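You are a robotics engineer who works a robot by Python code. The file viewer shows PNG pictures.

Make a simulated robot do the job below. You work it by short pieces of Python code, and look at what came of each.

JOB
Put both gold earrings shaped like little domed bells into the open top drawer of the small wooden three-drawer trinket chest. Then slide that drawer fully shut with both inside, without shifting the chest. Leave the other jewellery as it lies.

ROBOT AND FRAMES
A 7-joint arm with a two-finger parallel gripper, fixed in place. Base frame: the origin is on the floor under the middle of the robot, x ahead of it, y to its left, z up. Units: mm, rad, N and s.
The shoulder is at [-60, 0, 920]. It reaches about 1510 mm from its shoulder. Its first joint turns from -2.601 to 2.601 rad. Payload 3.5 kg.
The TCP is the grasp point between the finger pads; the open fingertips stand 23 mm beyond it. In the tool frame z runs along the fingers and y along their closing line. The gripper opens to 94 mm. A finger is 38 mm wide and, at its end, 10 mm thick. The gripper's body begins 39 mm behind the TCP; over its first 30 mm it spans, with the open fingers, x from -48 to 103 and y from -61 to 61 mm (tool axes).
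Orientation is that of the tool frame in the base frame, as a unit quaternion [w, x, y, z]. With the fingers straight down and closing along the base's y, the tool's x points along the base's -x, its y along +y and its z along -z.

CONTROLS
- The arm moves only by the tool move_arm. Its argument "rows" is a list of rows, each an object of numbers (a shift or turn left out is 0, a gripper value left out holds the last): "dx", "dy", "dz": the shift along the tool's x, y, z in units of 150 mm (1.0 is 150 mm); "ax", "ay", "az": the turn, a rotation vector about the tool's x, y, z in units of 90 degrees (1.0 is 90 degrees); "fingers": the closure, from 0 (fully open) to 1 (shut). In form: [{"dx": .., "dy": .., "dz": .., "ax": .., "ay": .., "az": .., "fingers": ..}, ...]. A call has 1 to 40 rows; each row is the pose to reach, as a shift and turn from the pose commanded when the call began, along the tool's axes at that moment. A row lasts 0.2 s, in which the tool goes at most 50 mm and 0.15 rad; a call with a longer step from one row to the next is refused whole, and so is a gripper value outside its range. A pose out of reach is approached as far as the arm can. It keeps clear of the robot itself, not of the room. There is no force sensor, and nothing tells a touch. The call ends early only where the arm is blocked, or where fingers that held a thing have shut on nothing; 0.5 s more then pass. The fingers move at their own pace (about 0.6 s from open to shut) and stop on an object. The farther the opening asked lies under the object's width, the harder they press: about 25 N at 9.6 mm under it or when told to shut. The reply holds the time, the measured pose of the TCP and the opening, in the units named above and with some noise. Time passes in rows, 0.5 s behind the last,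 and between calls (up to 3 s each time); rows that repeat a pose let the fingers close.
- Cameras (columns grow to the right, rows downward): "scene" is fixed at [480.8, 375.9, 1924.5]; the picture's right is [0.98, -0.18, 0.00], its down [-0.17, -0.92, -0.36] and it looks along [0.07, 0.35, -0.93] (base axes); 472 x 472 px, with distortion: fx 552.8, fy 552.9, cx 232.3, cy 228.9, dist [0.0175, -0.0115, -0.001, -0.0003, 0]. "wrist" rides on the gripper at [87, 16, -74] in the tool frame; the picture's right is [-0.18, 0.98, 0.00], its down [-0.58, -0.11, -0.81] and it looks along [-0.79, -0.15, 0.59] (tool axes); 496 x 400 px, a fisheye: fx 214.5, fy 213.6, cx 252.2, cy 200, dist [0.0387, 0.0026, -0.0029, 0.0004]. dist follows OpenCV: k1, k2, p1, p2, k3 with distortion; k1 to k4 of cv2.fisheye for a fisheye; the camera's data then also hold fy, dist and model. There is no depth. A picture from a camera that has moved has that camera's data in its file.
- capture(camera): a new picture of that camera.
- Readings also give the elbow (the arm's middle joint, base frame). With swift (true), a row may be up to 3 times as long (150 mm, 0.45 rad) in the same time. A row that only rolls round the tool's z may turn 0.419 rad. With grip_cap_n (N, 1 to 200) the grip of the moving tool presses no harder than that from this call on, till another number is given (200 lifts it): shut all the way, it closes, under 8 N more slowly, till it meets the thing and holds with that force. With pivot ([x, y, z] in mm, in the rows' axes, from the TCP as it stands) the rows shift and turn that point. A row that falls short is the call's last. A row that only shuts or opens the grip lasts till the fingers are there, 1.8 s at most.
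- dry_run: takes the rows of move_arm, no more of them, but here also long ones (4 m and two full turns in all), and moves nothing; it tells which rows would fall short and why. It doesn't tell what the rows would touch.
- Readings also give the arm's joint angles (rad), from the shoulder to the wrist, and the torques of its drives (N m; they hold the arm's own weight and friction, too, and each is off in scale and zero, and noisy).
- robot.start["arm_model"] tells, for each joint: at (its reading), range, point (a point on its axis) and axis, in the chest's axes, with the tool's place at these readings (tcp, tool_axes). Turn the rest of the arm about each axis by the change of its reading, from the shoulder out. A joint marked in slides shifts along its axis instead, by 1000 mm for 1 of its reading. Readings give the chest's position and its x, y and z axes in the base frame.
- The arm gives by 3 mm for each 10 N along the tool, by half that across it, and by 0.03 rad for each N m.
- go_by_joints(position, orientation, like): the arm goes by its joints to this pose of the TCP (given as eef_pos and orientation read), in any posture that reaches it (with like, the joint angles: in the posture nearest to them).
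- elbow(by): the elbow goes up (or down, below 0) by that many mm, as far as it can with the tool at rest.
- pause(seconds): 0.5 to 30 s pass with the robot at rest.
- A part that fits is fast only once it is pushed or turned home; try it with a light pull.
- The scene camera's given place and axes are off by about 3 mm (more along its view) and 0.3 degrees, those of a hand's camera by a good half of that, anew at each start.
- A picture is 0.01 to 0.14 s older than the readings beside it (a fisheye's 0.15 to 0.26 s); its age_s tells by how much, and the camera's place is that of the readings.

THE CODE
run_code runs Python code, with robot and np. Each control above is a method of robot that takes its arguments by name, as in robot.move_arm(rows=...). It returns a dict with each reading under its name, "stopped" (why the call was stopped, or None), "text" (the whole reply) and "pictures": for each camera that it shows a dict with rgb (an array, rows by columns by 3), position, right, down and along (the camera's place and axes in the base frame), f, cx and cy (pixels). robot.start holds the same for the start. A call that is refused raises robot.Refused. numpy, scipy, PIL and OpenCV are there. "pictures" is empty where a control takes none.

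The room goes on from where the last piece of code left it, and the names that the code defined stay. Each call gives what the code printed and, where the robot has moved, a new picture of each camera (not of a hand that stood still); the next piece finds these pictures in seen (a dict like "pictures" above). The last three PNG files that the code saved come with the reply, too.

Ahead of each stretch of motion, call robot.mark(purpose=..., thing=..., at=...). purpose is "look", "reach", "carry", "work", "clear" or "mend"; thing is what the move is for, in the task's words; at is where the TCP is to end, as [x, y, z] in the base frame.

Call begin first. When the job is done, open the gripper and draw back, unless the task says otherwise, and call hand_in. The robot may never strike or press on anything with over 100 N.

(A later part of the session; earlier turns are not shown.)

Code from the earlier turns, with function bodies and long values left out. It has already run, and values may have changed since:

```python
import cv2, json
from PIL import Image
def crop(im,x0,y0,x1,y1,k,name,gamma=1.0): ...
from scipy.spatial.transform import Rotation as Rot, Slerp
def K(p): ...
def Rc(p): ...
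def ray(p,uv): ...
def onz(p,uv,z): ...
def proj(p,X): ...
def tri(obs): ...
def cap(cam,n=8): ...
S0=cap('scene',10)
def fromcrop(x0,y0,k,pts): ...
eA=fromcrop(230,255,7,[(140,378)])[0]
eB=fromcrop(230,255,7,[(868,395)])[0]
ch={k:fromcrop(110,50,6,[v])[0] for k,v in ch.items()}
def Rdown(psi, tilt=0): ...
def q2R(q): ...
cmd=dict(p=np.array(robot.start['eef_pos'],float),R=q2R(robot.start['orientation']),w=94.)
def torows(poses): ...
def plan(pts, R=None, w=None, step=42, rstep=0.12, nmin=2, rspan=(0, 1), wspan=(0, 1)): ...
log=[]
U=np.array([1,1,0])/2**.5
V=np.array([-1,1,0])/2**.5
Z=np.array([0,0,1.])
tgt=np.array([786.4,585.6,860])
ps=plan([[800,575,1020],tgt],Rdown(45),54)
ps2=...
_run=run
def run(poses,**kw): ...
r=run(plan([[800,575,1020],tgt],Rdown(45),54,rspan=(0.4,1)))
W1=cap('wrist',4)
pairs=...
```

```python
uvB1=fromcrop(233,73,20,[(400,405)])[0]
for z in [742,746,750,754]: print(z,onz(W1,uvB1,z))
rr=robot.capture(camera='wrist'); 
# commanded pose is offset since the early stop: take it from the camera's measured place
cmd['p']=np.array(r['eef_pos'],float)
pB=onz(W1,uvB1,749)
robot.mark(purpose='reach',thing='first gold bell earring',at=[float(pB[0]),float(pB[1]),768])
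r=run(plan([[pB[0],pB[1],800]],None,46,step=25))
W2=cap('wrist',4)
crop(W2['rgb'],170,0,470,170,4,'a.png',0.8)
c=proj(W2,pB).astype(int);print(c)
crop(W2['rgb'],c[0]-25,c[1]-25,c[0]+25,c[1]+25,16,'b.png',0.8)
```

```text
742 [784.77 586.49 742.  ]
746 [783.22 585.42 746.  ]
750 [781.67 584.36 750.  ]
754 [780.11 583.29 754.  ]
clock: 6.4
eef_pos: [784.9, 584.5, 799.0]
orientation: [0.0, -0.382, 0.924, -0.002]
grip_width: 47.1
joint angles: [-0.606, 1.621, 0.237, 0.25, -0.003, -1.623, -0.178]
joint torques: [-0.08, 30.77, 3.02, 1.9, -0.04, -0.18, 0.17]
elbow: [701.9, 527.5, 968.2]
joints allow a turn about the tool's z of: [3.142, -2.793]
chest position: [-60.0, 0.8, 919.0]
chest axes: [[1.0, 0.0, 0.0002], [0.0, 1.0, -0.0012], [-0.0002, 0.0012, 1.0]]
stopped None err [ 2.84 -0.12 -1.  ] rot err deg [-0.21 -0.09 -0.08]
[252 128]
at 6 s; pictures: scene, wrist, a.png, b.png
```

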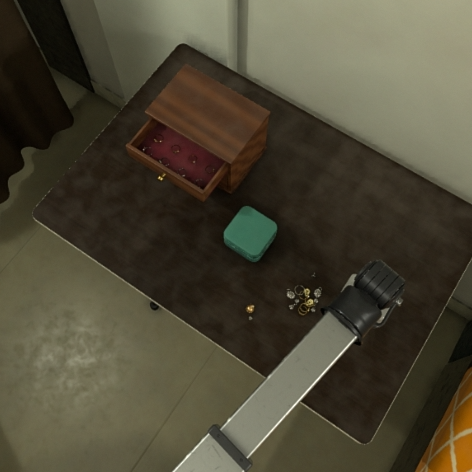

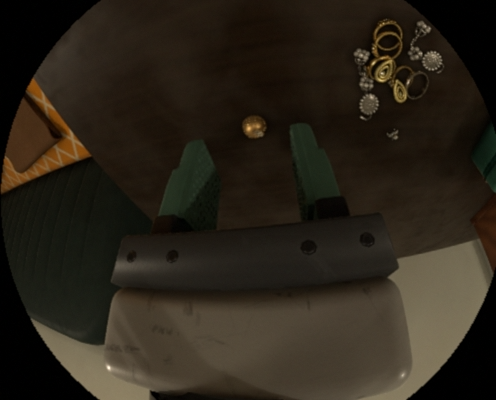

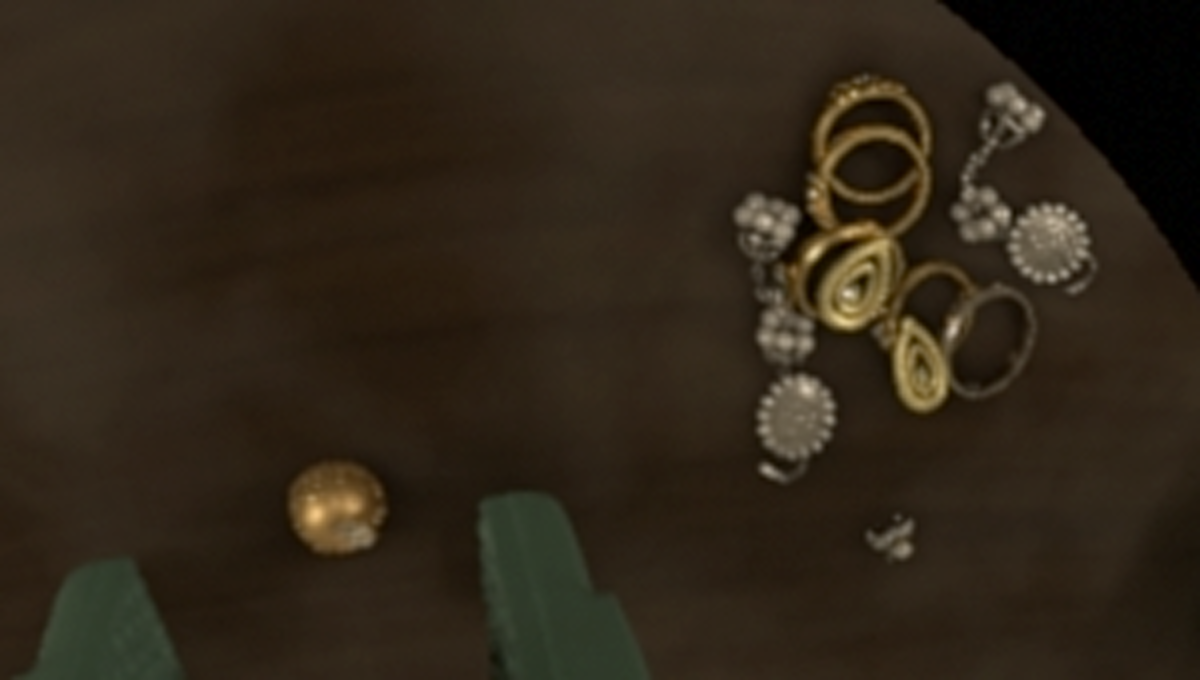

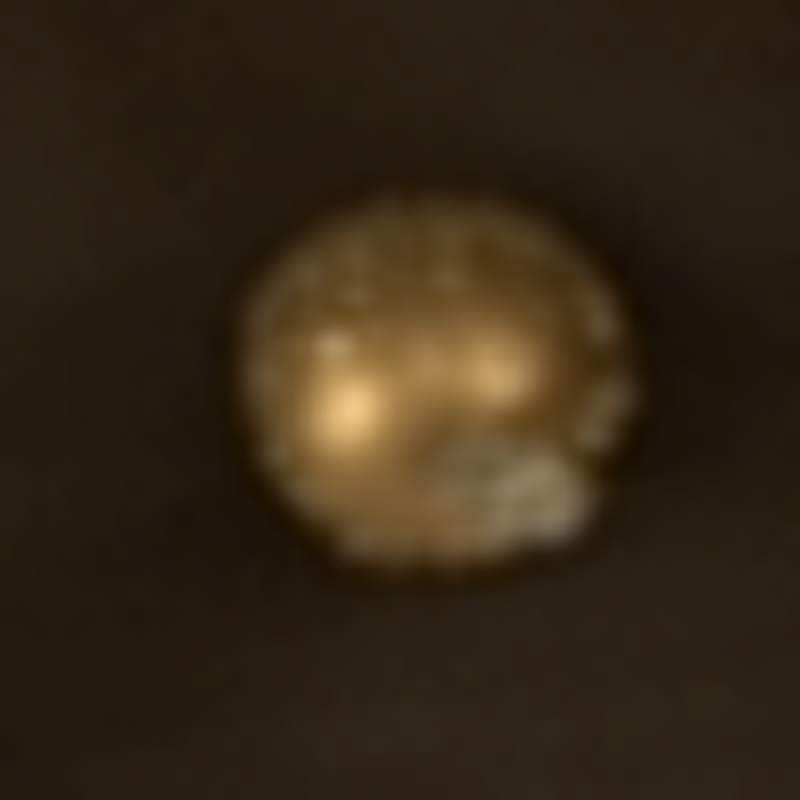

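```python
p2={'B':(338,508),'disc1':(796,418),'disc2':(1049,242),'c1':(1013,112),'c2':(981,214),'c3':(767,222),'c4':(785,336),'stud':(893,538),'ring':(990,341)}
for k,(a,b) in pairs.items():
    print(k,tri([(W2,fromcrop(170,0,4,[p2[k]])[0]),(W1,fromcrop(150,0,4,[b])[0])]))
print(W2['position'], W2['position']-cmd['R'].apply([87,16,-74]), W1['position']-cmd['R'].apply([87,16,-74]), seen['wrist']['position'])
print([robot.capture(camera='wrist')['pictures']['wrist']['position'] for i in range(3)])
def ortho(p,c,z,half,res=0.5,ax=(U,V)):
    g=np.arange(-half,half,res); a,b=np.meshgrid(g,g)
    X=np.array([c[0],c[1],z])+(-b.ravel())[:,None]*ax[0]+(-a.ravel())[:,None]*ax[1]
    uv=proj(p,X).reshape(len(g),len(g),2).astype(np.float32)
    return cv2.remap(p['rgbf'].astype(np.float32),uv[...,0],uv[...,1],cv2.INTER_CUBIC),uv
from scipy.ndimage import gaussian_filter as gf
for z in range(734,756,2):
    a,ua=ortho(W1,[760,530],z,45,1);b,ub=ortho(W2,[760,530],z,45,1)
    a=a.mean(2);b=b.mean(2);a=gf(a,1)-gf(a,6);b=gf(b,1)-gf(b,6)
    a2,_=ortho(W1,[690,635],z,55,.5);b2,_=ortho(W2,[690,635],z,55,.5)
    print(z,np.corrcoef(a.ravel(),b.ravel())[0,1].round(3),np.corrcoef(a2.ravel(),b2.ravel())[0,1].round(3))
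# forward kinematics
am=robot.start['arm_model']
def fk(r):
    q=np.array(r['joint angles'])-am['at']; p=np.array(am['tcp'])
    for i in range(6,-1,-1):
        ax=np.array(am['axis'][i]);o=np.array(am['point'][i])
        p=p+ax*1000*q[i] if am['slides'][i] else o+Rot.from_rotvec(ax*q[i]).apply(p-o)
    return np.array(r['chest position'])+p@np.array(r['chest axes'])
for x in log: print(fk(x),x['eef_pos'])
im=cv2.resize(W2['rgb'][100:240,150:360],None,fx=6,fy=6,interpolation=cv2.INTER_CUBIC); im=(255*(im/255)**.7).astype(np.uint8)
tc=W2['position']-cmd['R'].apply([87,16,-74])
for x in [-19,-10,0,10,19]:
  for y in [-23.3,23.3]:
    for z in [23,0]:
        uv=(proj(W2,tc+cmd['R'].apply([x,y,z]))-[150,100]+.5)*6
        cv2.circle(im,tuple(uv.astype(int).tolist()),3,(255,0,0) if z else (0,255,255),-1)
Image.fromarray(im).save('a.png')
```

```text
B (array([784.39, 586.99, 742.28]), [array([-0.4,  0. ]), array([0.3, 0. ])])
disc1 (array([717.44, 643.75, 736.97]), [array([ 0.9, -0.6]), array([-0.7,  0.6])])
disc2 (array([655.31, 654.68, 731.45]), [array([ 0.6, -1.1]), array([-0.4,  1. ])])
c1 (array([650.07, 626.5 , 734.52]), [array([ 0.3, -1.1]), array([-0.2,  0.9])])
c2 (array([666.08, 636.56, 736.11]), [array([ 0.7, -1.3]), array([-0.5,  1.1])])
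c3 (array([698.36, 608.6 , 739.62]), [array([ 0.5, -0.6]), array([-0.3,  0.5])])
c4 (array([708.87, 626.19, 740.48]), [array([ 0.8, -0.7]), array([-0.6,  0.6])])
stud (array([718.62, 687.94, 734.6 ]), [array([ 0.6, -0.4]), array([-0.5,  0.4])])
ring (array([678.02, 659.54, 736.59]), [array([ 0.6, -0.8]), array([-0.5,  0.7])])
[711.5 536.7 873.2] [784.33 586.9  799.2 ] [782.53 585.2  861.4 ] [711.5 536.7 873.2]
[array([711.5, 536.7, 873.2]), array([711.5, 536.7, 873.2]), array([711.5, 536.7, 873.2])]
734 0.923 0.68
736 0.923 0.693
738 0.922 0.698
740 0.922 0.692
742 0.92 0.678
744 0.917 0.656
746 0.913 0.631
748 0.901 0.602
750 0.874 0.572
752 0.857 0.541
754 0.844 0.51
[ 992.05  421.97 1182.59] [990.8, 423.8, 1181.2]
[783.24 583.91 862.31] [783.4, 585.5, 862.4]
[783.13 583.59 799.32] [784.9, 584.5, 799.0]
at 6 s; pictures: a.png
```

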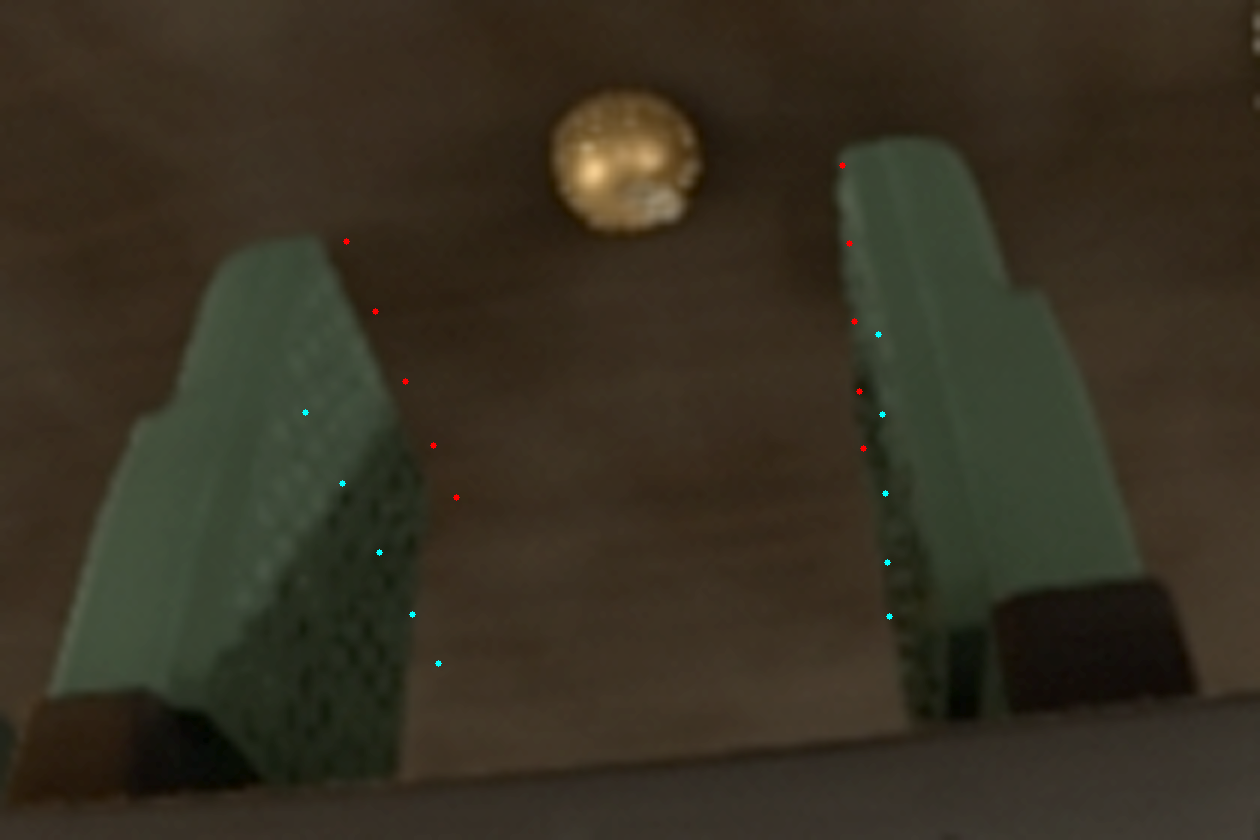

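```python
from scipy.optimize import least_squares
def match(pa,pb,X,half=9,res=0.25,srch=6,blur=0):
    a,_=ortho(pa,X,X[2],half,res); b,_=ortho(pb,X,X[2],half+srch,res)
    a=a.mean(2);b=b.mean(2)
    if blur: a=gf(a,blur/res)
    m=cv2.matchTemplate(b,a,cv2.TM_CCOEFF_NORMED); _,mx,_,(i,j)=cv2.minMaxLoc(m)
    d=np.array([i,j])*res-srch
    return proj(pb,np.array(X)-d[1]*U-d[0]*V),mx
tracks={}
for k,(a,b) in pairs.items():
    X=onz(W2,fromcrop(170,0,4,[p2[k]])[0],745)
    h=13 if k in('B','ring') else 9
    u1,m1=match(W2,W1,X,h); us,ms=match(W2,S0,X,h,blur=1.2,srch=9)
    print(k,round(m1,2),round(ms,2)); tracks[k]={'W2':proj(W2,X),'W1':u1,'S0':us}
def adj(p,d):
    q=dict(p); R=Rot.from_rotvec(d[3:]).as_matrix()@Rc(p); q['position']=p['position']+d[:3]; q['right'],q['down'],q['along']=R.T; return q
def adjm(p,m):
    R=Rc(p); return adj(p,np.r_[R@m[:3],R@m[3:]])
def BA(views,tracks,rel=[],sig=0.3):
    names=list(views);ks=list(tracks)
    X0=np.array([tri([(views[v],uv) for v,uv in tracks[k].items()])[0] for k in ks])
    def unpack(x):
        m=x[:6];vs={}
        for i,n in enumerate(names):
            p=views[n]
            if n[0]=='W': p=adjm(p,m)
            vs[n]=adj(p,x[6+6*i:12+6*i])
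        return vs,x[6+6*len(names):].reshape(-1,3)
    def f(x):
        vs,X=unpack(x); e=list(x[:3]/1.7)+list(x[3:6]/0.003)
        for i,n in enumerate(names):
            d=x[6+6*i:12+6*i]; e+=list(d[:3]/(1.0 if n[0]=='W' else np.array([3,3,5])))+list(d[3:]/(0.002 if n[0]=='W' else 0.005))
        for a,b,d,s in rel: e+=list((vs[b]['position']-vs[a]['position']-d)/s)
        for k,P in zip(ks,X):
            for v,uv in tracks[k].items(): e+=list((proj(vs[v],P)-uv)/(sig*(2.5 if k[0]=='_' else 1)))
        return np.array(e)
    o=least_squares(f,np.r_[np.zeros(6+6*len(names)),X0.ravel()],x_scale='jac')
    vs,X=unpack(o.x); sd=np.sqrt(np.diag(np.linalg.inv(o.jac.T@o.jac)))[6+6*len(names):].reshape(-1,3)
    print('cost',o.cost,'mount',o.x[:3],np.degrees(o.x[3:6]))
    for i,n in enumerate(names): print(n,o.x[6+6*i:9+6*i],np.degrees(o.x[9+6*i:12+6*i]))
    for k,P,s in zip(ks,X,sd): print(k,P,s,'uv',round(P@U,1),round(P@V,1))
    return vs,dict(zip(ks,X)),o.x[:6]
vs,XX,mnt=BA({'S0':S0,'W1':W1,'W2':W2},tracks,[('W1','W2',np.array([-0.7,-0.6,-62.6]),0.5)],0.2)
```

```text
B 0.94 0.96
disc1 0.92 0.87
disc2 0.92 0.9
c1 0.87 0.84
c2 0.9 0.72
c3 0.92 0.89
c4 0.89 0.82
stud 0.86 0.8
ring 0.86 0.78
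cost 32.53652847249303 mount [-0.26 -0.78  1.22] [-0.    0.04  0.05]
S0 [-1.78 -0.29 11.62] [-0.01  0.17  0.02]
W1 [ 1.05  1.15 -1.03] [-0.14  0.03  0.03]
W2 [-0.86 -1.11  0.56] [ 0.17 -0.01 -0.03]
B [785.76 587.88 738.53] [2.03 1.94 2.58] uv 971.3 -139.9
disc1 [718.17 644.37 735.08] [1.88 2.03 2.37] uv 963.5 -52.2
disc2 [657.77 650.59 736.02] [1.89 2.   2.31] uv 925.1 -5.1
c1 [652.57 623.17 739.18] [1.88 1.95 2.3 ] uv 902.1 -20.8
c2 [667.55 634.73 738.27] [1.88 1.98 2.31] uv 920.8 -23.2
c3 [698.61 608.03 739.45] [1.86 1.96 2.42] uv 923.9 -64.0
c4 [709.48 626.54 738.84] [1.87 1.99 2.37] uv 944.7 -58.6
stud [718.92 684.04 737.53] [1.91 2.09 2.33] uv 992.0 -24.7
ring [679.39 655.85 740.13] [1.88 2.02 2.3 ] uv 944.2 -16.6
at 6 s; pictures: none, as the robot has not moved
```

```python
d=cmd['R'].inv().apply(onz(W2,tracks['B']['W2'],740)-tc); print('bell in tool frame',d)
d[1]+=1.2
t=cmd['p']+cmd['R'].apply([d[0],d[1],0]); t[2]=762
print(t)
robot.mark(purpose='reach',thing='first gold bell earring',at=t.tolist())
r=run(plan([t],None,40,step=14))
print(fk(r))
W3=cap('wrist',6)
crop(W3['rgb'],170,0,470,200,4,'a.png',0.8)
crop(W3['rgb'],170,100,340,230,7,'b.png',0.6)
```

```text
bell in tool frame [-1.69  0.05 59.2 ]
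[782.37 586.7  762.  ]
clock: 7.5
eef_pos: [784.2, 586.2, 763.7]
orientation: [0.001, -0.382, 0.924, -0.001]
grip_width: 39.9
joint angles: [-0.606, 1.587, 0.239, 0.25, -0.002, -1.587, -0.178]
joint torques: [0.06, 29.77, -1.25, 1.13, 0.01, -0.21, 0.02]
elbow: [703.9, 529.2, 934.2]
joints allow a turn about the tool's z of: [3.142, -2.793]
chest position: [-60.0, 0.8, 919.0]
chest axes: [[1.0, 0.0, 0.0002], [0.0, 1.0, -0.0011], [-0.0002, 0.0011, 1.0]]
stopped None err [ 1.83 -0.5   1.7 ] rot err deg [-0.06 -0.15 -0.08]
[785.91 585.73 764.52]
at 8 s; pictures: scene, wrist, a.png, b.png
```

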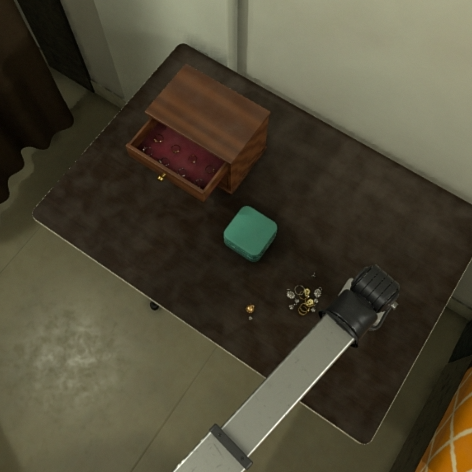

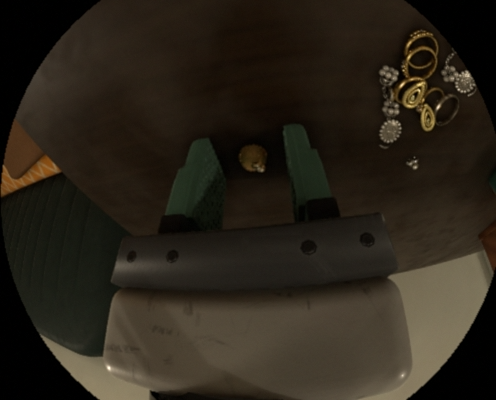

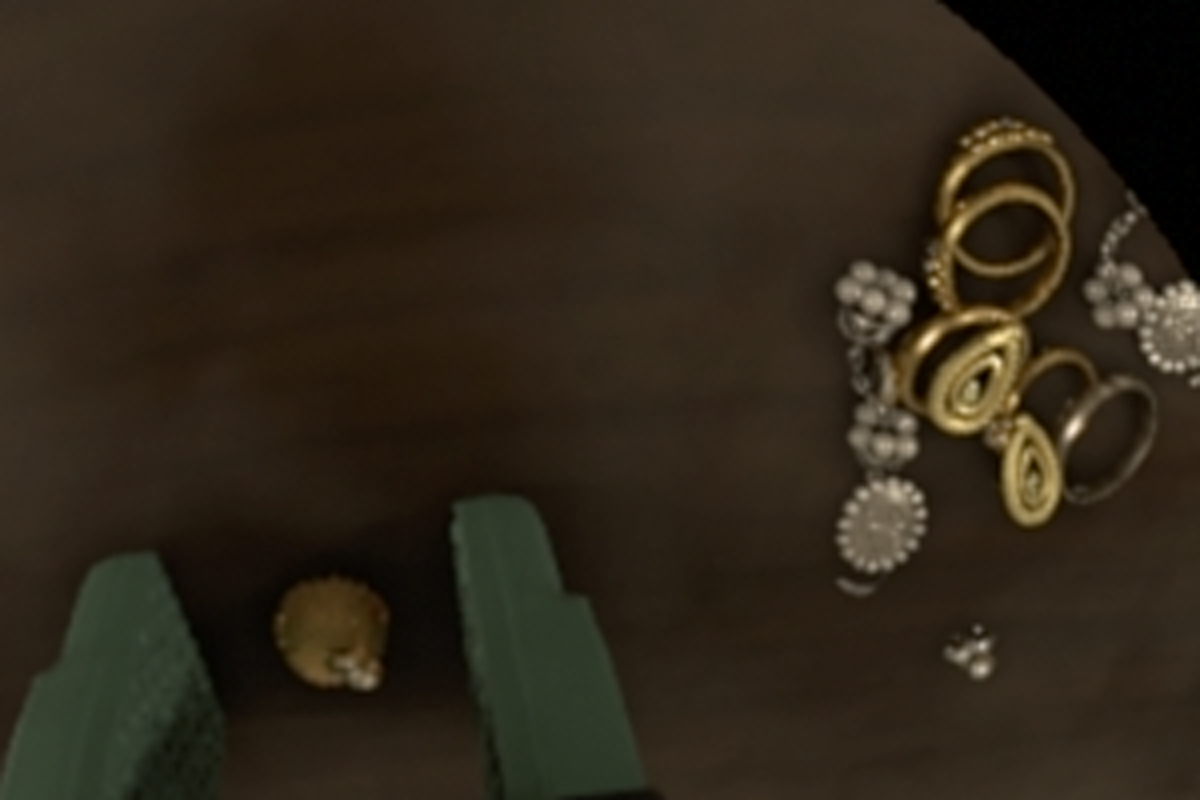

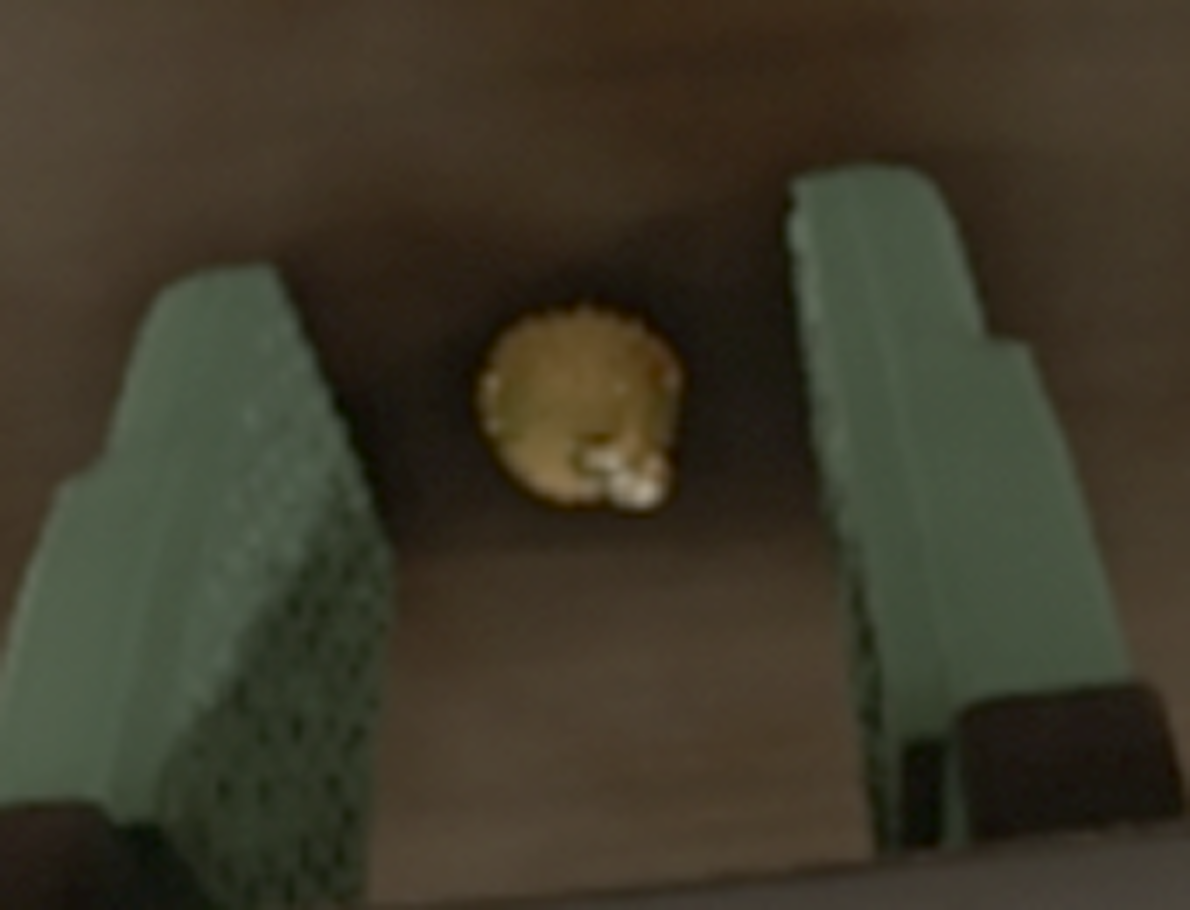

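```python
for k in ['B','disc1','c2','c3','c4','stud','ring']:
    X=onz(W2,tracks[k]['W2'],738)
    u,m=match(W2,W3,X,12 if k in('B','ring') else 8); print(k,m)
    if k!='B': tracks[k]['W3']=u
# table texture patches
def match_t(pa,pb,X,half=16,res=.5,srch=5):
    a,_=ortho(pa,X,X[2],half+srch,res); b,_=ortho(pb,X,X[2],half+srch,res)
    def F(a):
        a=np.log(gf(a,(2,2,0))+2); a=a-gf(a,(12,12,0)); return a.astype(np.float32)
    n=int(srch/res)
    m=cv2.matchTemplate(F(b),F(a)[n:-n,n:-n],cv2.TM_CCOEFF_NORMED); _,mx,_,(i,j)=cv2.minMaxLoc(m)
    d=np.array([i,j])*res-srch
    return proj(pb,np.array(X)-d[1]*U-d[0]*V),mx
vs,XX,mnt=BA({'S0':S0,'W1':W1,'W2':W2,'W3':W3},tracks,[('W1','W2',np.array([-0.3,-0.5,-62.8]),0.8),('W2','W3',np.array([0.7,2,-35.8]),0.8)],0.3)
print('tcp',vs['W3']['position']-cmd['R'].apply([86.5,15.7,-73.4]),W3['position']-cmd['R'].apply([86.5,15.7,-73.4]))
for z in range(728,746,2):
    o=[]
    for n in ['W1','W2','W3']:
        a,_=ortho(vs[n],[735,530],z,36,1); a=np.log(gf(a,(1,1,0))+2); o.append((a-gf(a,(5,5,0))).ravel())
    print(z,np.corrcoef(o)[[0,0,1],[1,2,2]].round(3).tolist())
im=cv2.resize(W3['rgb'][125:195,205:305],None,fx=12,fy=12,interpolation=cv2.INTER_CUBIC); im=(255*(im/255)**.6).astype(np.uint8)
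Image.fromarray(im).save('a.png')
```

```text
B 0.732202410697937
disc1 0.9259253144264221
c2 0.8528606295585632
c3 0.9183239936828613
c4 0.8702189922332764
stud 0.8340561389923096
ring 0.9338314533233643
cost 19.334919038787216 mount [-0.21 -0.39  0.73] [-0.02  0.02  0.01]
S0 [-1.24 -0.12  6.45] [0.02 0.14 0.01]
W1 [ 1.03  0.87 -1.31] [-0.09 -0.02  0.  ]
W2 [-0.5  -1.05  0.49] [ 0.12  0.01 -0.  ]
W3 [-0.39  0.19  0.56] [-0.01  0.01  0.  ]
B [785.5  587.4  739.87] [2.08 1.95 2.87] uv 970.8 -140.1
disc1 [718.25 643.73 736.12] [1.82 2.04 2.28] uv 963.1 -52.7
disc2 [658.1  650.02 736.83] [1.85 2.04 2.32] uv 925.0 -5.7
c1 [652.92 622.69 740.  ] [1.85 1.96 2.33] uv 902.0 -21.4
c2 [667.9  634.2  739.16] [1.83 1.97 2.23] uv 920.7 -23.8
c3 [698.83 607.72 740.05] [1.8  1.96 2.37] uv 923.9 -64.4
c4 [709.59 625.82 740.17] [1.81 1.99 2.29] uv 944.3 -59.2
stud [719.13 683.25 738.54] [1.85 2.12 2.23] uv 991.6 -25.4
ring [679.52 655.58 740.42] [1.83 2.03 2.21] uv 944.1 -16.9
tcp [784.69 587.29 763.41] [784.67 587.06 763.6 ]
728 [0.591, 0.607, 0.941]
730 [0.588, 0.599, 0.939]
732 [0.584, 0.591, 0.938]
734 [0.58, 0.581, 0.936]
736 [0.576, 0.571, 0.932]
738 [0.572, 0.561, 0.927]
740 [0.567, 0.55, 0.922]
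742 [0.562, 0.541, 0.919]
744 [0.557, 0.529, 0.911]
at 8 s; pictures: a.png
```

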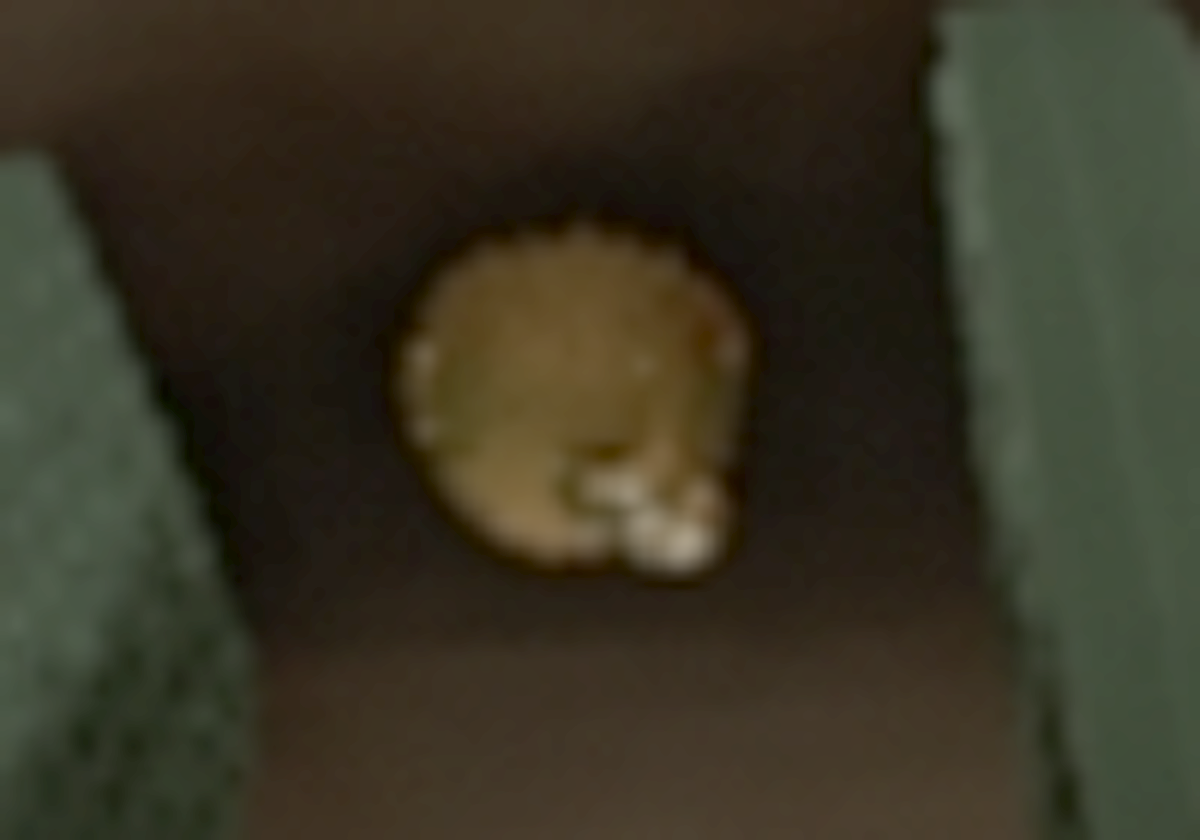

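```python
t=cmd['p']+[0,0,-4.5]
robot.mark(purpose='reach',thing='first gold bell earring',at=t.tolist())
r=run([(t,cmd['R'],32)])
print(fk(r))
W4=cap('wrist',4)
crop(W4['rgb'],170,100,340,230,7,'a.png',0.6)
if r['joint torques'][1]>26 and r['eef_pos'][2]<760.5:
    r=run([(t,cmd['R'],0)],grip_cap_n=8)
    W5=cap('wrist',4)
    crop(W5['rgb'],170,100,340,230,7,'b.png',0.6)
```

```text
clock: 8.1
eef_pos: [783.7, 586.5, 763.6]
orientation: [0.0, -0.382, 0.924, 0.0]
grip_width: 32.3
joint angles: [-0.606, 1.587, 0.239, 0.25, 0.002, -1.587, -0.178]
joint torques: [2.13, 19.68, -1.76, 0.72, -0.14, -0.2, 0.23]
elbow: [701.6, 524.6, 933.8]
joints allow a turn about the tool's z of: [3.142, -2.793]
chest position: [-60.2, 0.5, 919.0]
chest axes: [[1.0, 0.0, 0.0005], [0.0, 1.0, -0.0008], [-0.0005, 0.0008, 1.0]]
stopped None err [ 1.33 -0.2   6.1 ] rot err deg [-0.    0.   -0.08]
[785.37 586.04 764.94]
at 8 s; pictures: scene, wrist, a.png
```

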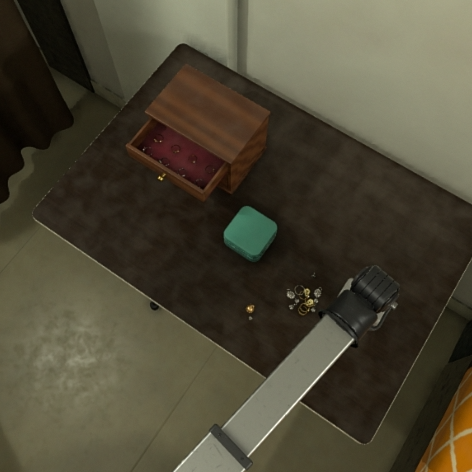

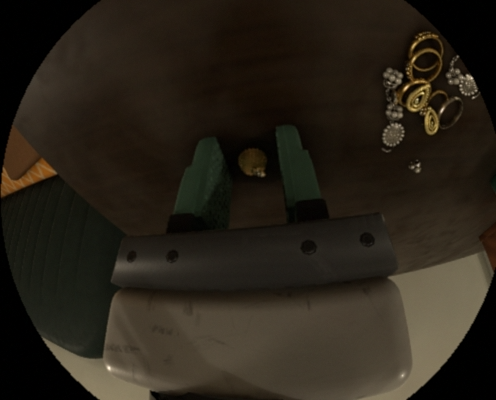

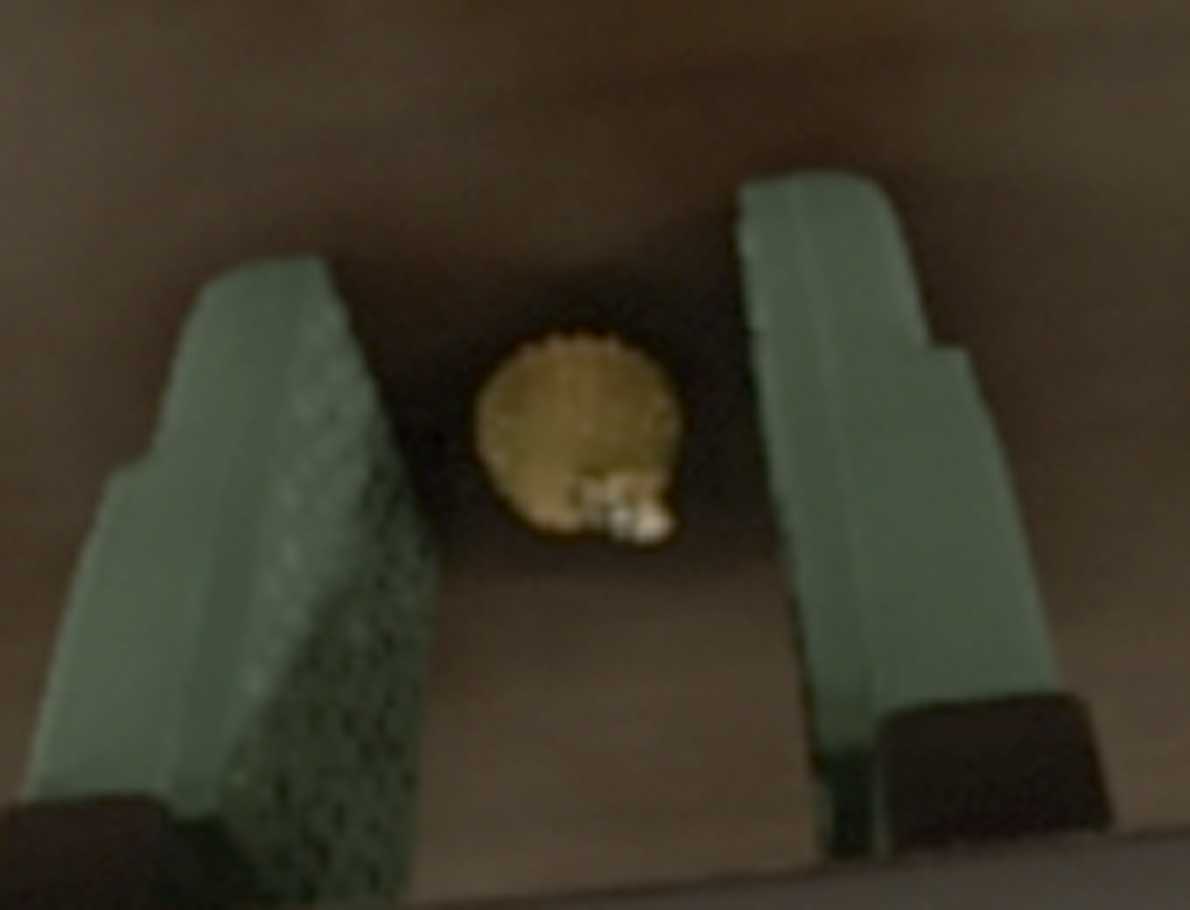

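```python
print(W3['age_s'],W4['age_s'],seen['wrist']['age_s'])
t=cmd['p'].copy(); t[2]=763.3
robot.mark(purpose='reach',thing='first gold bell earring',at=t.tolist())
r=run([(t,cmd['R'],32),(t,cmd['R'],0)],grip_cap_n=7)
W5=cap('wrist',4)
crop(W5['rgb'],170,100,340,230,7,'b.png',0.6)
```

```text
0.229 0.262 0.262
clock: 9.6
eef_pos: [783.3, 586.3, 763.2]
orientation: [0.001, -0.382, 0.924, 0.0]
grip_width: 16.3
joint angles: [-0.606, 1.587, 0.237, 0.25, 0.0, -1.587, -0.178]
joint torques: [-0.13, 28.57, -1.89, 0.75, -0.06, -0.31, 0.23]
elbow: [700.4, 526.4, 935.5]
joints allow a turn about the tool's z of: [3.142, -2.793]
chest position: [-60.0, 0.8, 919.0]
chest axes: [[1.0, 0.0, 0.0002], [0.0, 1.0, -0.0011], [-0.0002, 0.0011, 1.0]]
stopped None err [ 0.93 -0.4  -0.1 ] rot err deg [ 0.04 -0.11 -0.08]
at 10 s; pictures: scene, wrist, b.png
```

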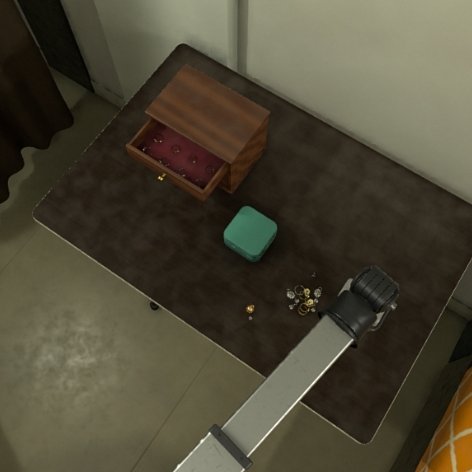

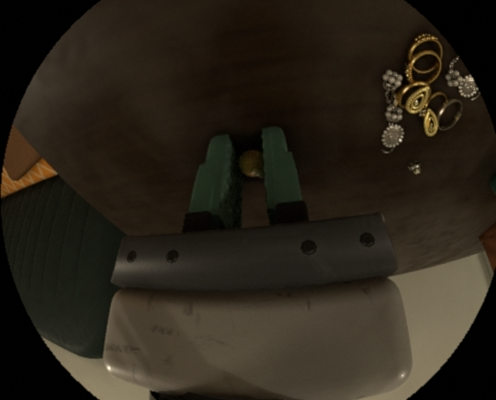

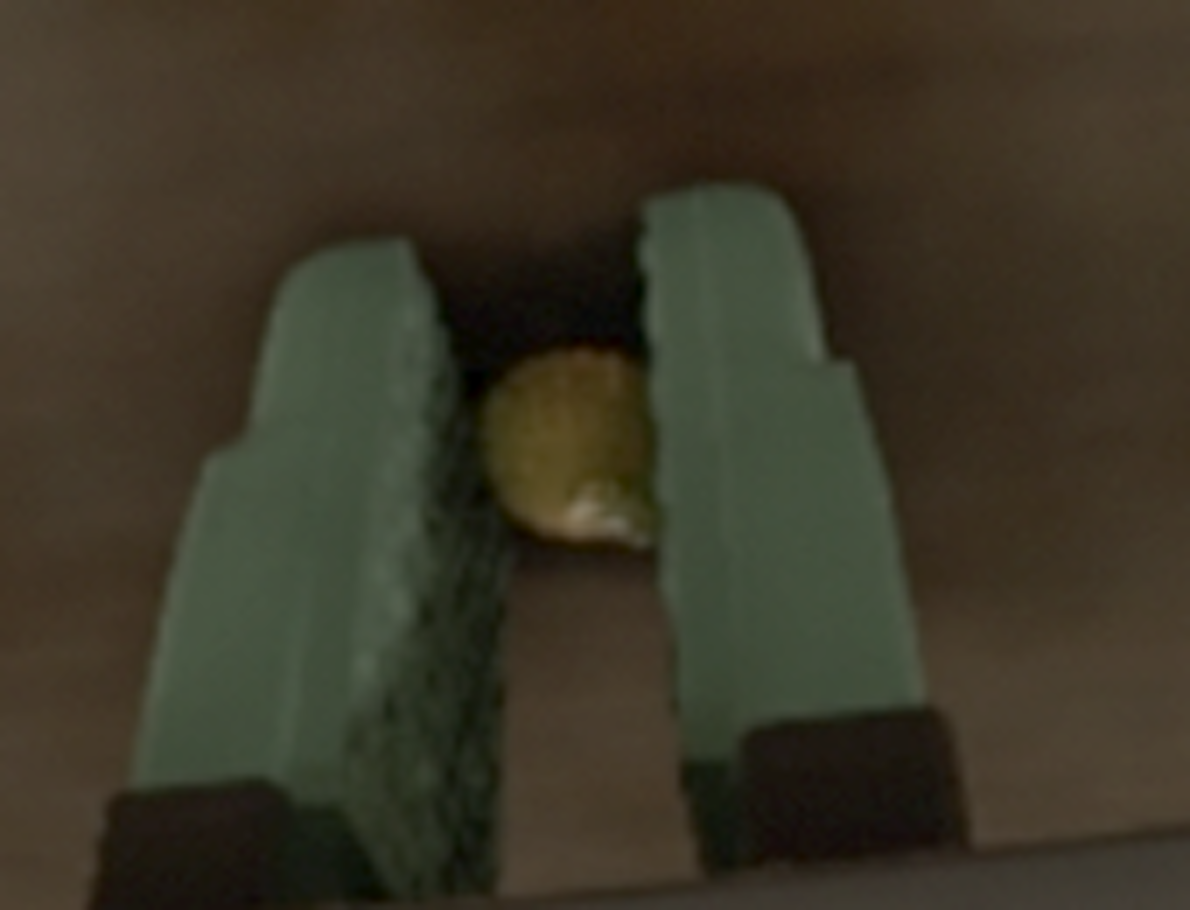

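```python
ZT=740.4
def uv(P): P=np.array(P); return np.stack([P@U,P@V,P@Z],-1)
def W(u,v,z): return u*U+v*V+z*Z
rings=fromcrop(110,50,6,[(295,530),(397,594),(497,651),(599,716),(226,604),(327,670),(432,731),(535,798)])
for z in [843,848,853]: print(z,uv(onz(S0,rings,z))[:,:2].round(1).tolist())
for k in ['TFL','TFR','TBR','TBL']: print(k,uv(onz(S0,ch[k],897)))
for k in ['DTL','DTR']: print(k,uv(onz(S0,ch[k],888)))
print('inner front',uv(onz(S0,fromcrop(110,50,6,[(127,568),(562,838)]),888)))
print('side top at carcass',[uv(onz(S0,fromcrop(110,50,6,[(250,410),(700,675)]),z)) for z in (880,885)])
print('knob',[uv(onz(S0,ch['knob'],z)) for z in (860,865,870)])
print('B',onz(S0,eB,747),'A',onz(S0,eA,747))
out=[]
for z in (848,888):
    a,_=ortho(S0,W(1030,348,z),z,130,0.35); a=np.clip(255*(np.clip(a,0,255)/160)**.7,0,255).astype(np.uint8).copy()
    for u in range(920,1160,20):
        y=int((130-(u-1030))/.35); cv2.line(a,(0,y),(12,y),(255,255,255)); cv2.putText(a,str(u),(14,y+4),0,.4,(255,255,255))
    for v in range(240,470,20):
        x=int((130-(v-348))/.35); cv2.line(a,(x,a.shape[0]-12),(x,a.shape[0]),(255,255,255)); cv2.putText(a,str(v),(x-12,a.shape[0]-16),0,.4,(255,255,255))
    out.append(a)
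Image.fromarray(np.hstack(out)).save('a.png')
```

```text
843 [[1034.7, 418.9], [1034.5, 371.5], [1036.2, 327.2], [1035.6, 280.9], [995.4, 421.0], [994.6, 373.9], [996.3, 327.5], [995.6, 280.9]]
848 [[1032.7, 416.6], [1032.5, 369.5], [1034.2, 325.3], [1033.6, 279.3], [993.6, 418.7], [992.8, 371.8], [994.5, 325.6], [993.8, 279.3]]
853 [[1030.8, 414.3], [1030.5, 367.4], [1032.2, 323.5], [1031.6, 277.7], [991.8, 416.4], [991.0, 369.8], [992.7, 323.8], [992.0, 277.6]]
TFL [1048.54  459.24  897.  ]
TFR [1050.77  235.88  897.  ]
TBR [1201.09  235.43  897.  ]
TBL [1199.06  459.77  897.  ]
DTL [962.81 446.27 888.  ]
DTR [964.74 247.19 888.  ]
inner front [[970.82 438.17 888.  ]
 [972.25 249.6  888.  ]]
side top at carcass [array([[1050.66,  445.68,  880.  ],
       [1054.31,  248.68,  880.  ]]), array([[1048.53,  443.19,  885.  ],
       [1052.17,  247.14,  885.  ]])]
knob [array([952.33, 350.34, 860.  ]), array([950.7 , 348.34, 865.  ]), array([949.08, 346.35, 870.  ])]
B [786.12 585.44 747.  ] A [566.63 631.78 747.  ]
at 10 s; pictures: a.png
```

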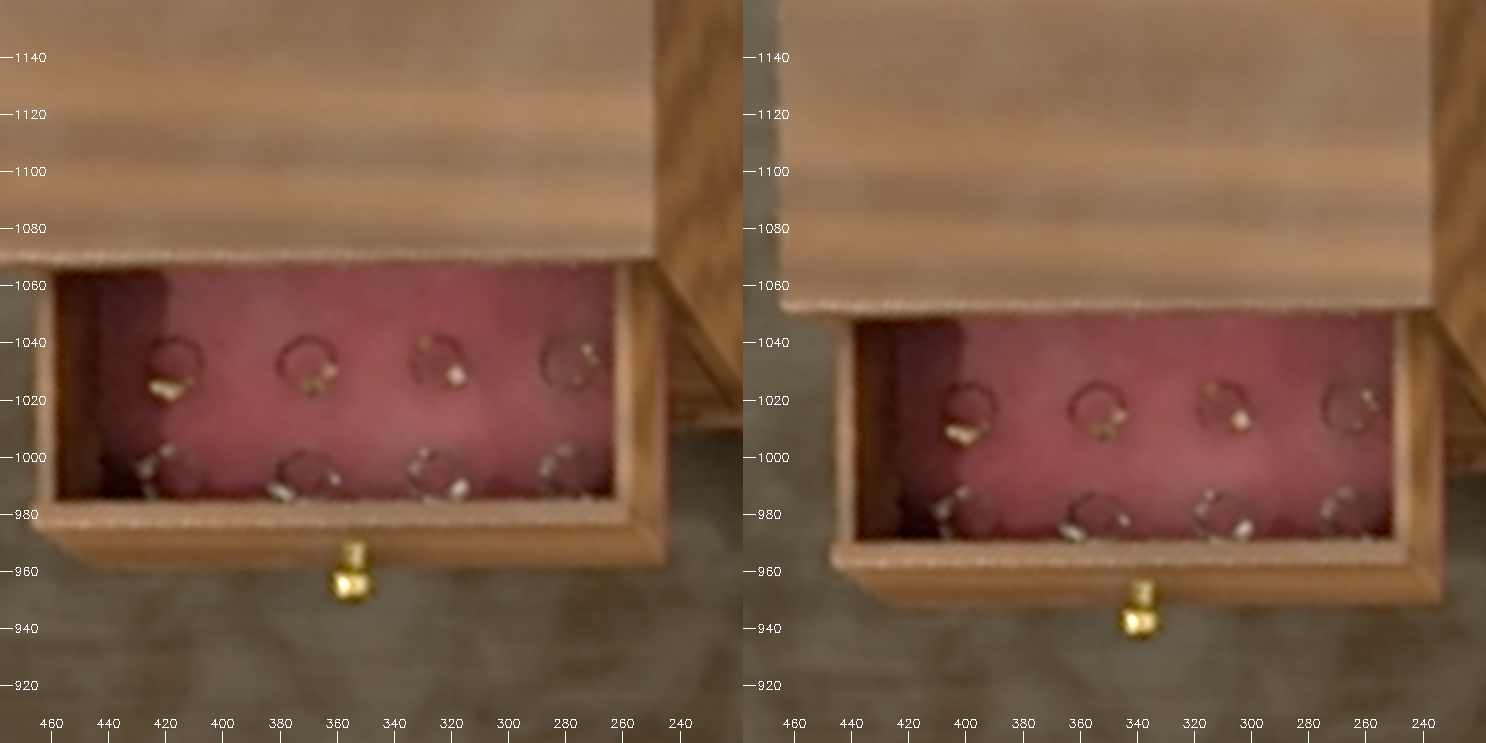

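```python
p0=cmd['p'].copy(); T1=W(1013,348,935)
ps=plan([p0+[0,0,150],W(1000,150,985),W(1013,348,985),T1],step=42)
for p,_,_ in ps: print(uv(p),end=' ')
robot.mark(purpose='carry',thing='first gold bell earring',at=W(1013,348,876).tolist())
r=run(ps)
W6=cap('wrist',4); S6=cap('scene',4)
crop(W6['rgb'],80,20,430,240,4,'a.png',0.7)
```

```text
[ 968.08 -138.33  767.1 ] [ 968.12 -137.97  778.51] [ 968.31 -136.31  797.46] [ 968.85 -131.42  823.61] [ 970.11 -120.    855.81] [972.46 -98.77 889.15] [975.69 -69.57 916.06] [979.53 -34.96 935.49] [983.68   2.59 948.33] [987.89  41.23 957.57] [991.94  80.1  965.84] [995.8  119.21 972.98] [999.43 158.56 978.76] [1002.78  198.15  982.88] [1005.75  237.93  984.89] [1008.37  277.51  983.78] [1010.57  311.02  977.44] [1012.11  334.42  965.18] [1012.83  345.39  949.91] [1012.99  347.85  938.8 ] [1013.  348.  935.] clock: 14.4
eef_pos: [473.3, 960.8, 935.0]
orientation: [0.0, -0.382, 0.924, -0.001]
grip_width: 16.3
joint angles: [-1.063, 1.742, 0.283, 0.291, 0.0, -1.742, 0.279]
joint torques: [0.42, 33.05, 8.93, 3.69, -0.11, -0.19, 0.16]
elbow: [427.4, 873.7, 1092.1]
joints allow a turn about the tool's z of: [2.618, -3.142]
chest position: [-60.7, 1.3, 919.6]
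chest axes: [[1.0, 0.0001, 0.0004], [-0.0001, 1.0, -0.0018], [-0.0004, 0.0018, 1.0]]
stopped None err [ 3.07 -1.57  0.  ] rot err deg [-0.11 -0.04 -0.08]
at 14 s; pictures: scene, wrist, a.png
```

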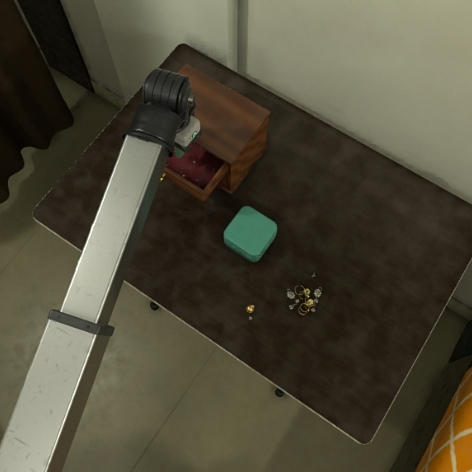

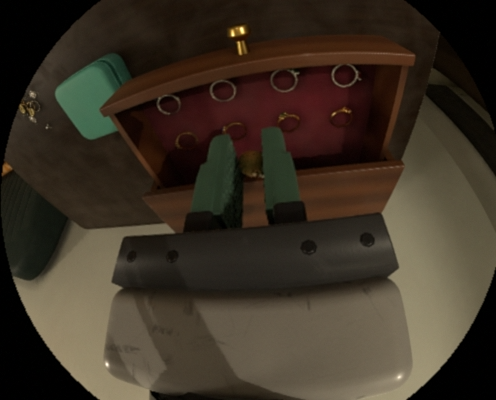

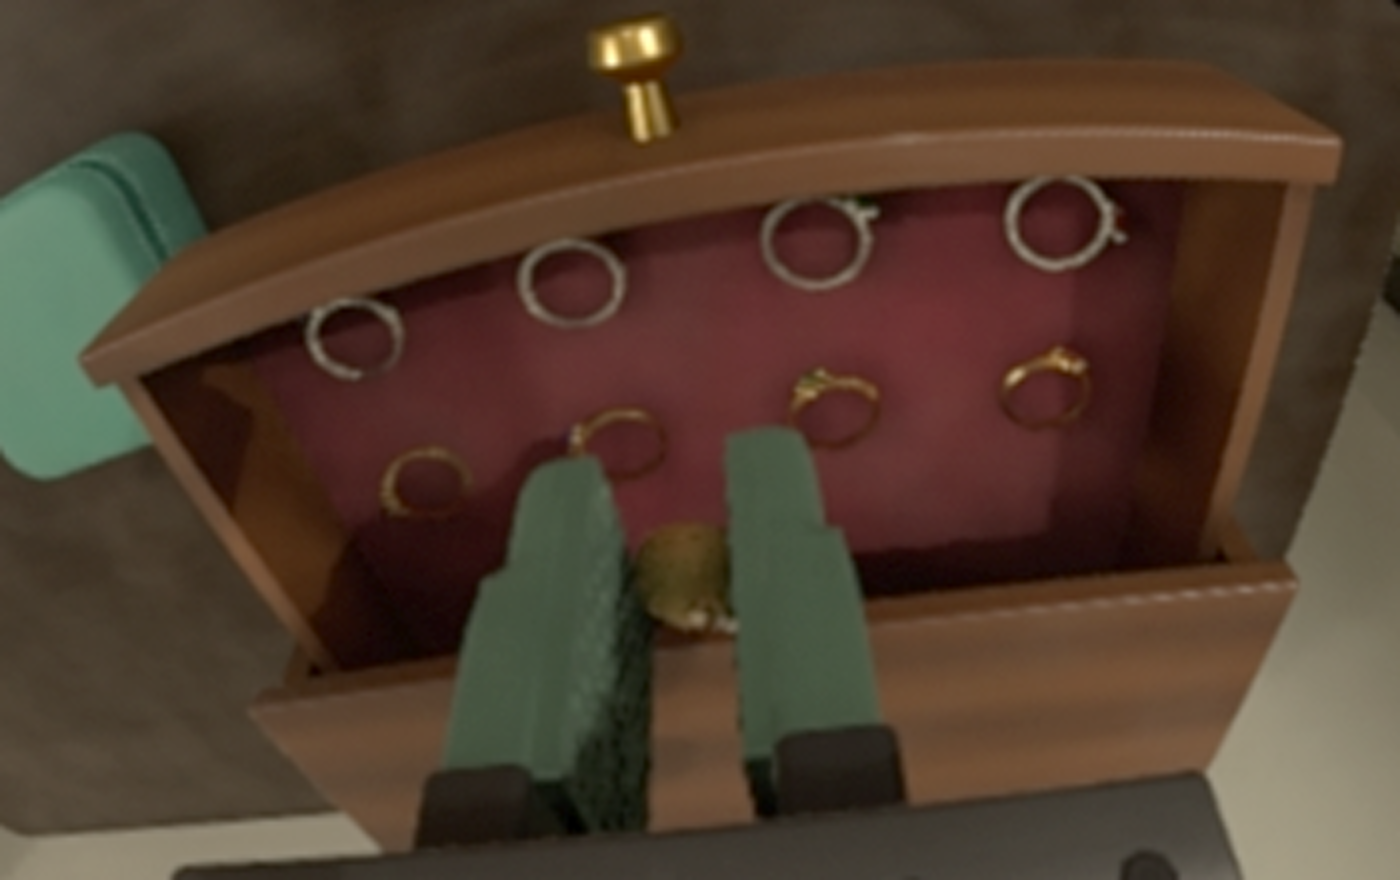

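```python
wr_=fromcrop(80,20,4,[(1045,394),(835,412),(622,443),(427,483),(1060,222),(816,243),(572,283),(354,338)])
tr2={f'r{i}':{'S0':rings[i],'W6':wr_[i]} for i in range(8)}
for k,q in dict(TFL=(1297,583),TFR=(252,714),DTL=(1340,140),DTR=(82,356),knob=(635,46)).items():
    tr2['_'+k]={'S0':ch[k],'W6':fromcrop(80,20,4,[q])[0]}
W6a=adj(W6,np.array([0,0,1.5,0,0,0]))
vs2,X2,_=BA({'S0':S0,'W6':W6a},tr2,[],0.4)
print(uv(vs2['W6']['position']-cmd['R'].apply([86.5,15.7,-73.4])),uv(r['eef_pos']),uv(fk(r)))
```

```text
cost 2.808512454330828 mount [-0.28 -0.13  0.08] [ 0.01 -0.01 -0.02]
S0 [-0.46  0.75  1.33] [0.21 0.09 0.01]
W6 [ 0.05 -0.08 -0.05] [-0.01 -0.    0.  ]
r0 [ 433.67 1025.29  858.91] [2.19 3.89 5.01] uv 1031.6 418.3
r1 [466.73 994.91 855.22] [2.32 2.68 3.79] uv 1033.5 373.5
r2 [498.6  961.96 856.99] [2.32 2.21 3.04] uv 1032.8 327.6
r3 [530.81 929.46 858.18] [2.32 2.09 2.72] uv 1032.6 281.9
r4 [405.47 991.7  870.4 ] [ 2.01  7.16 12.37] uv 988.0 414.5
r5 [437.73 964.97 861.45] [2.15 2.48 4.34] uv 991.9 372.8
r6 [470.53 933.89 858.73] [2.18 2.08 3.1 ] uv 993.1 327.6
r7 [503.02 901.46 858.61] [2.2  2.02 2.7 ] uv 993.1 281.7
_TFL [ 414.88 1068.94  903.28] [2.17 5.33 4.31] uv 1049.2 462.5
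_TFR [573.64 911.99 904.68] [3.02 2.19 2.79] uv 1050.5 239.2
_DTL [363.47 999.28 894.65] [ 3.68  7.68 10.35] uv 963.6 449.6
_DTR [504.75 859.89 893.51] [2.56 2.17 2.92] uv 964.9 251.1
_knob [423.84 919.14 875.82] [2.15 2.09 5.28] uv 949.6 350.2
[1015.55  346.53  937.49] [1014.06  344.71  935.  ] [1013.11  344.27  937.53]
at 14 s; pictures: none, as the robot has not moved
```

```python
T=W(1011.5,352,886)
robot.mark(purpose='carry',thing='first gold bell earring',at=T.tolist())
r=run(plan([T],step=13))
W7=cap('wrist',4)
print(uv(r['eef_pos']),uv(fk(r)))
crop(W7['rgb'],60,40,450,260,3,'a.png',0.7)
```

```text
clock: 15.8
eef_pos: [469.1, 964.0, 885.2]
orientation: [0.0, -0.382, 0.924, -0.001]
grip_width: 16.3
joint angles: [-1.068, 1.698, 0.279, 0.288, 0.0, -1.698, 0.284]
joint torques: [-0.58, 32.25, 7.03, 3.38, -0.02, -0.06, 0.25]
elbow: [421.3, 878.1, 1046.7]
joints allow a turn about the tool's z of: [2.618, -3.142]
chest position: [-60.7, 1.3, 919.6]
chest axes: [[1.0, 0.0, 0.0004], [0.0, 1.0, -0.0018], [-0.0004, 0.0018, 1.0]]
stopped None err [ 2.76 -0.14 -0.8 ] rot err deg [-0.11 -0.04 -0.08]
[1013.35  349.95  885.2 ] [1011.93  349.49  888.17]
at 16 s; pictures: scene, wrist, a.png
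```

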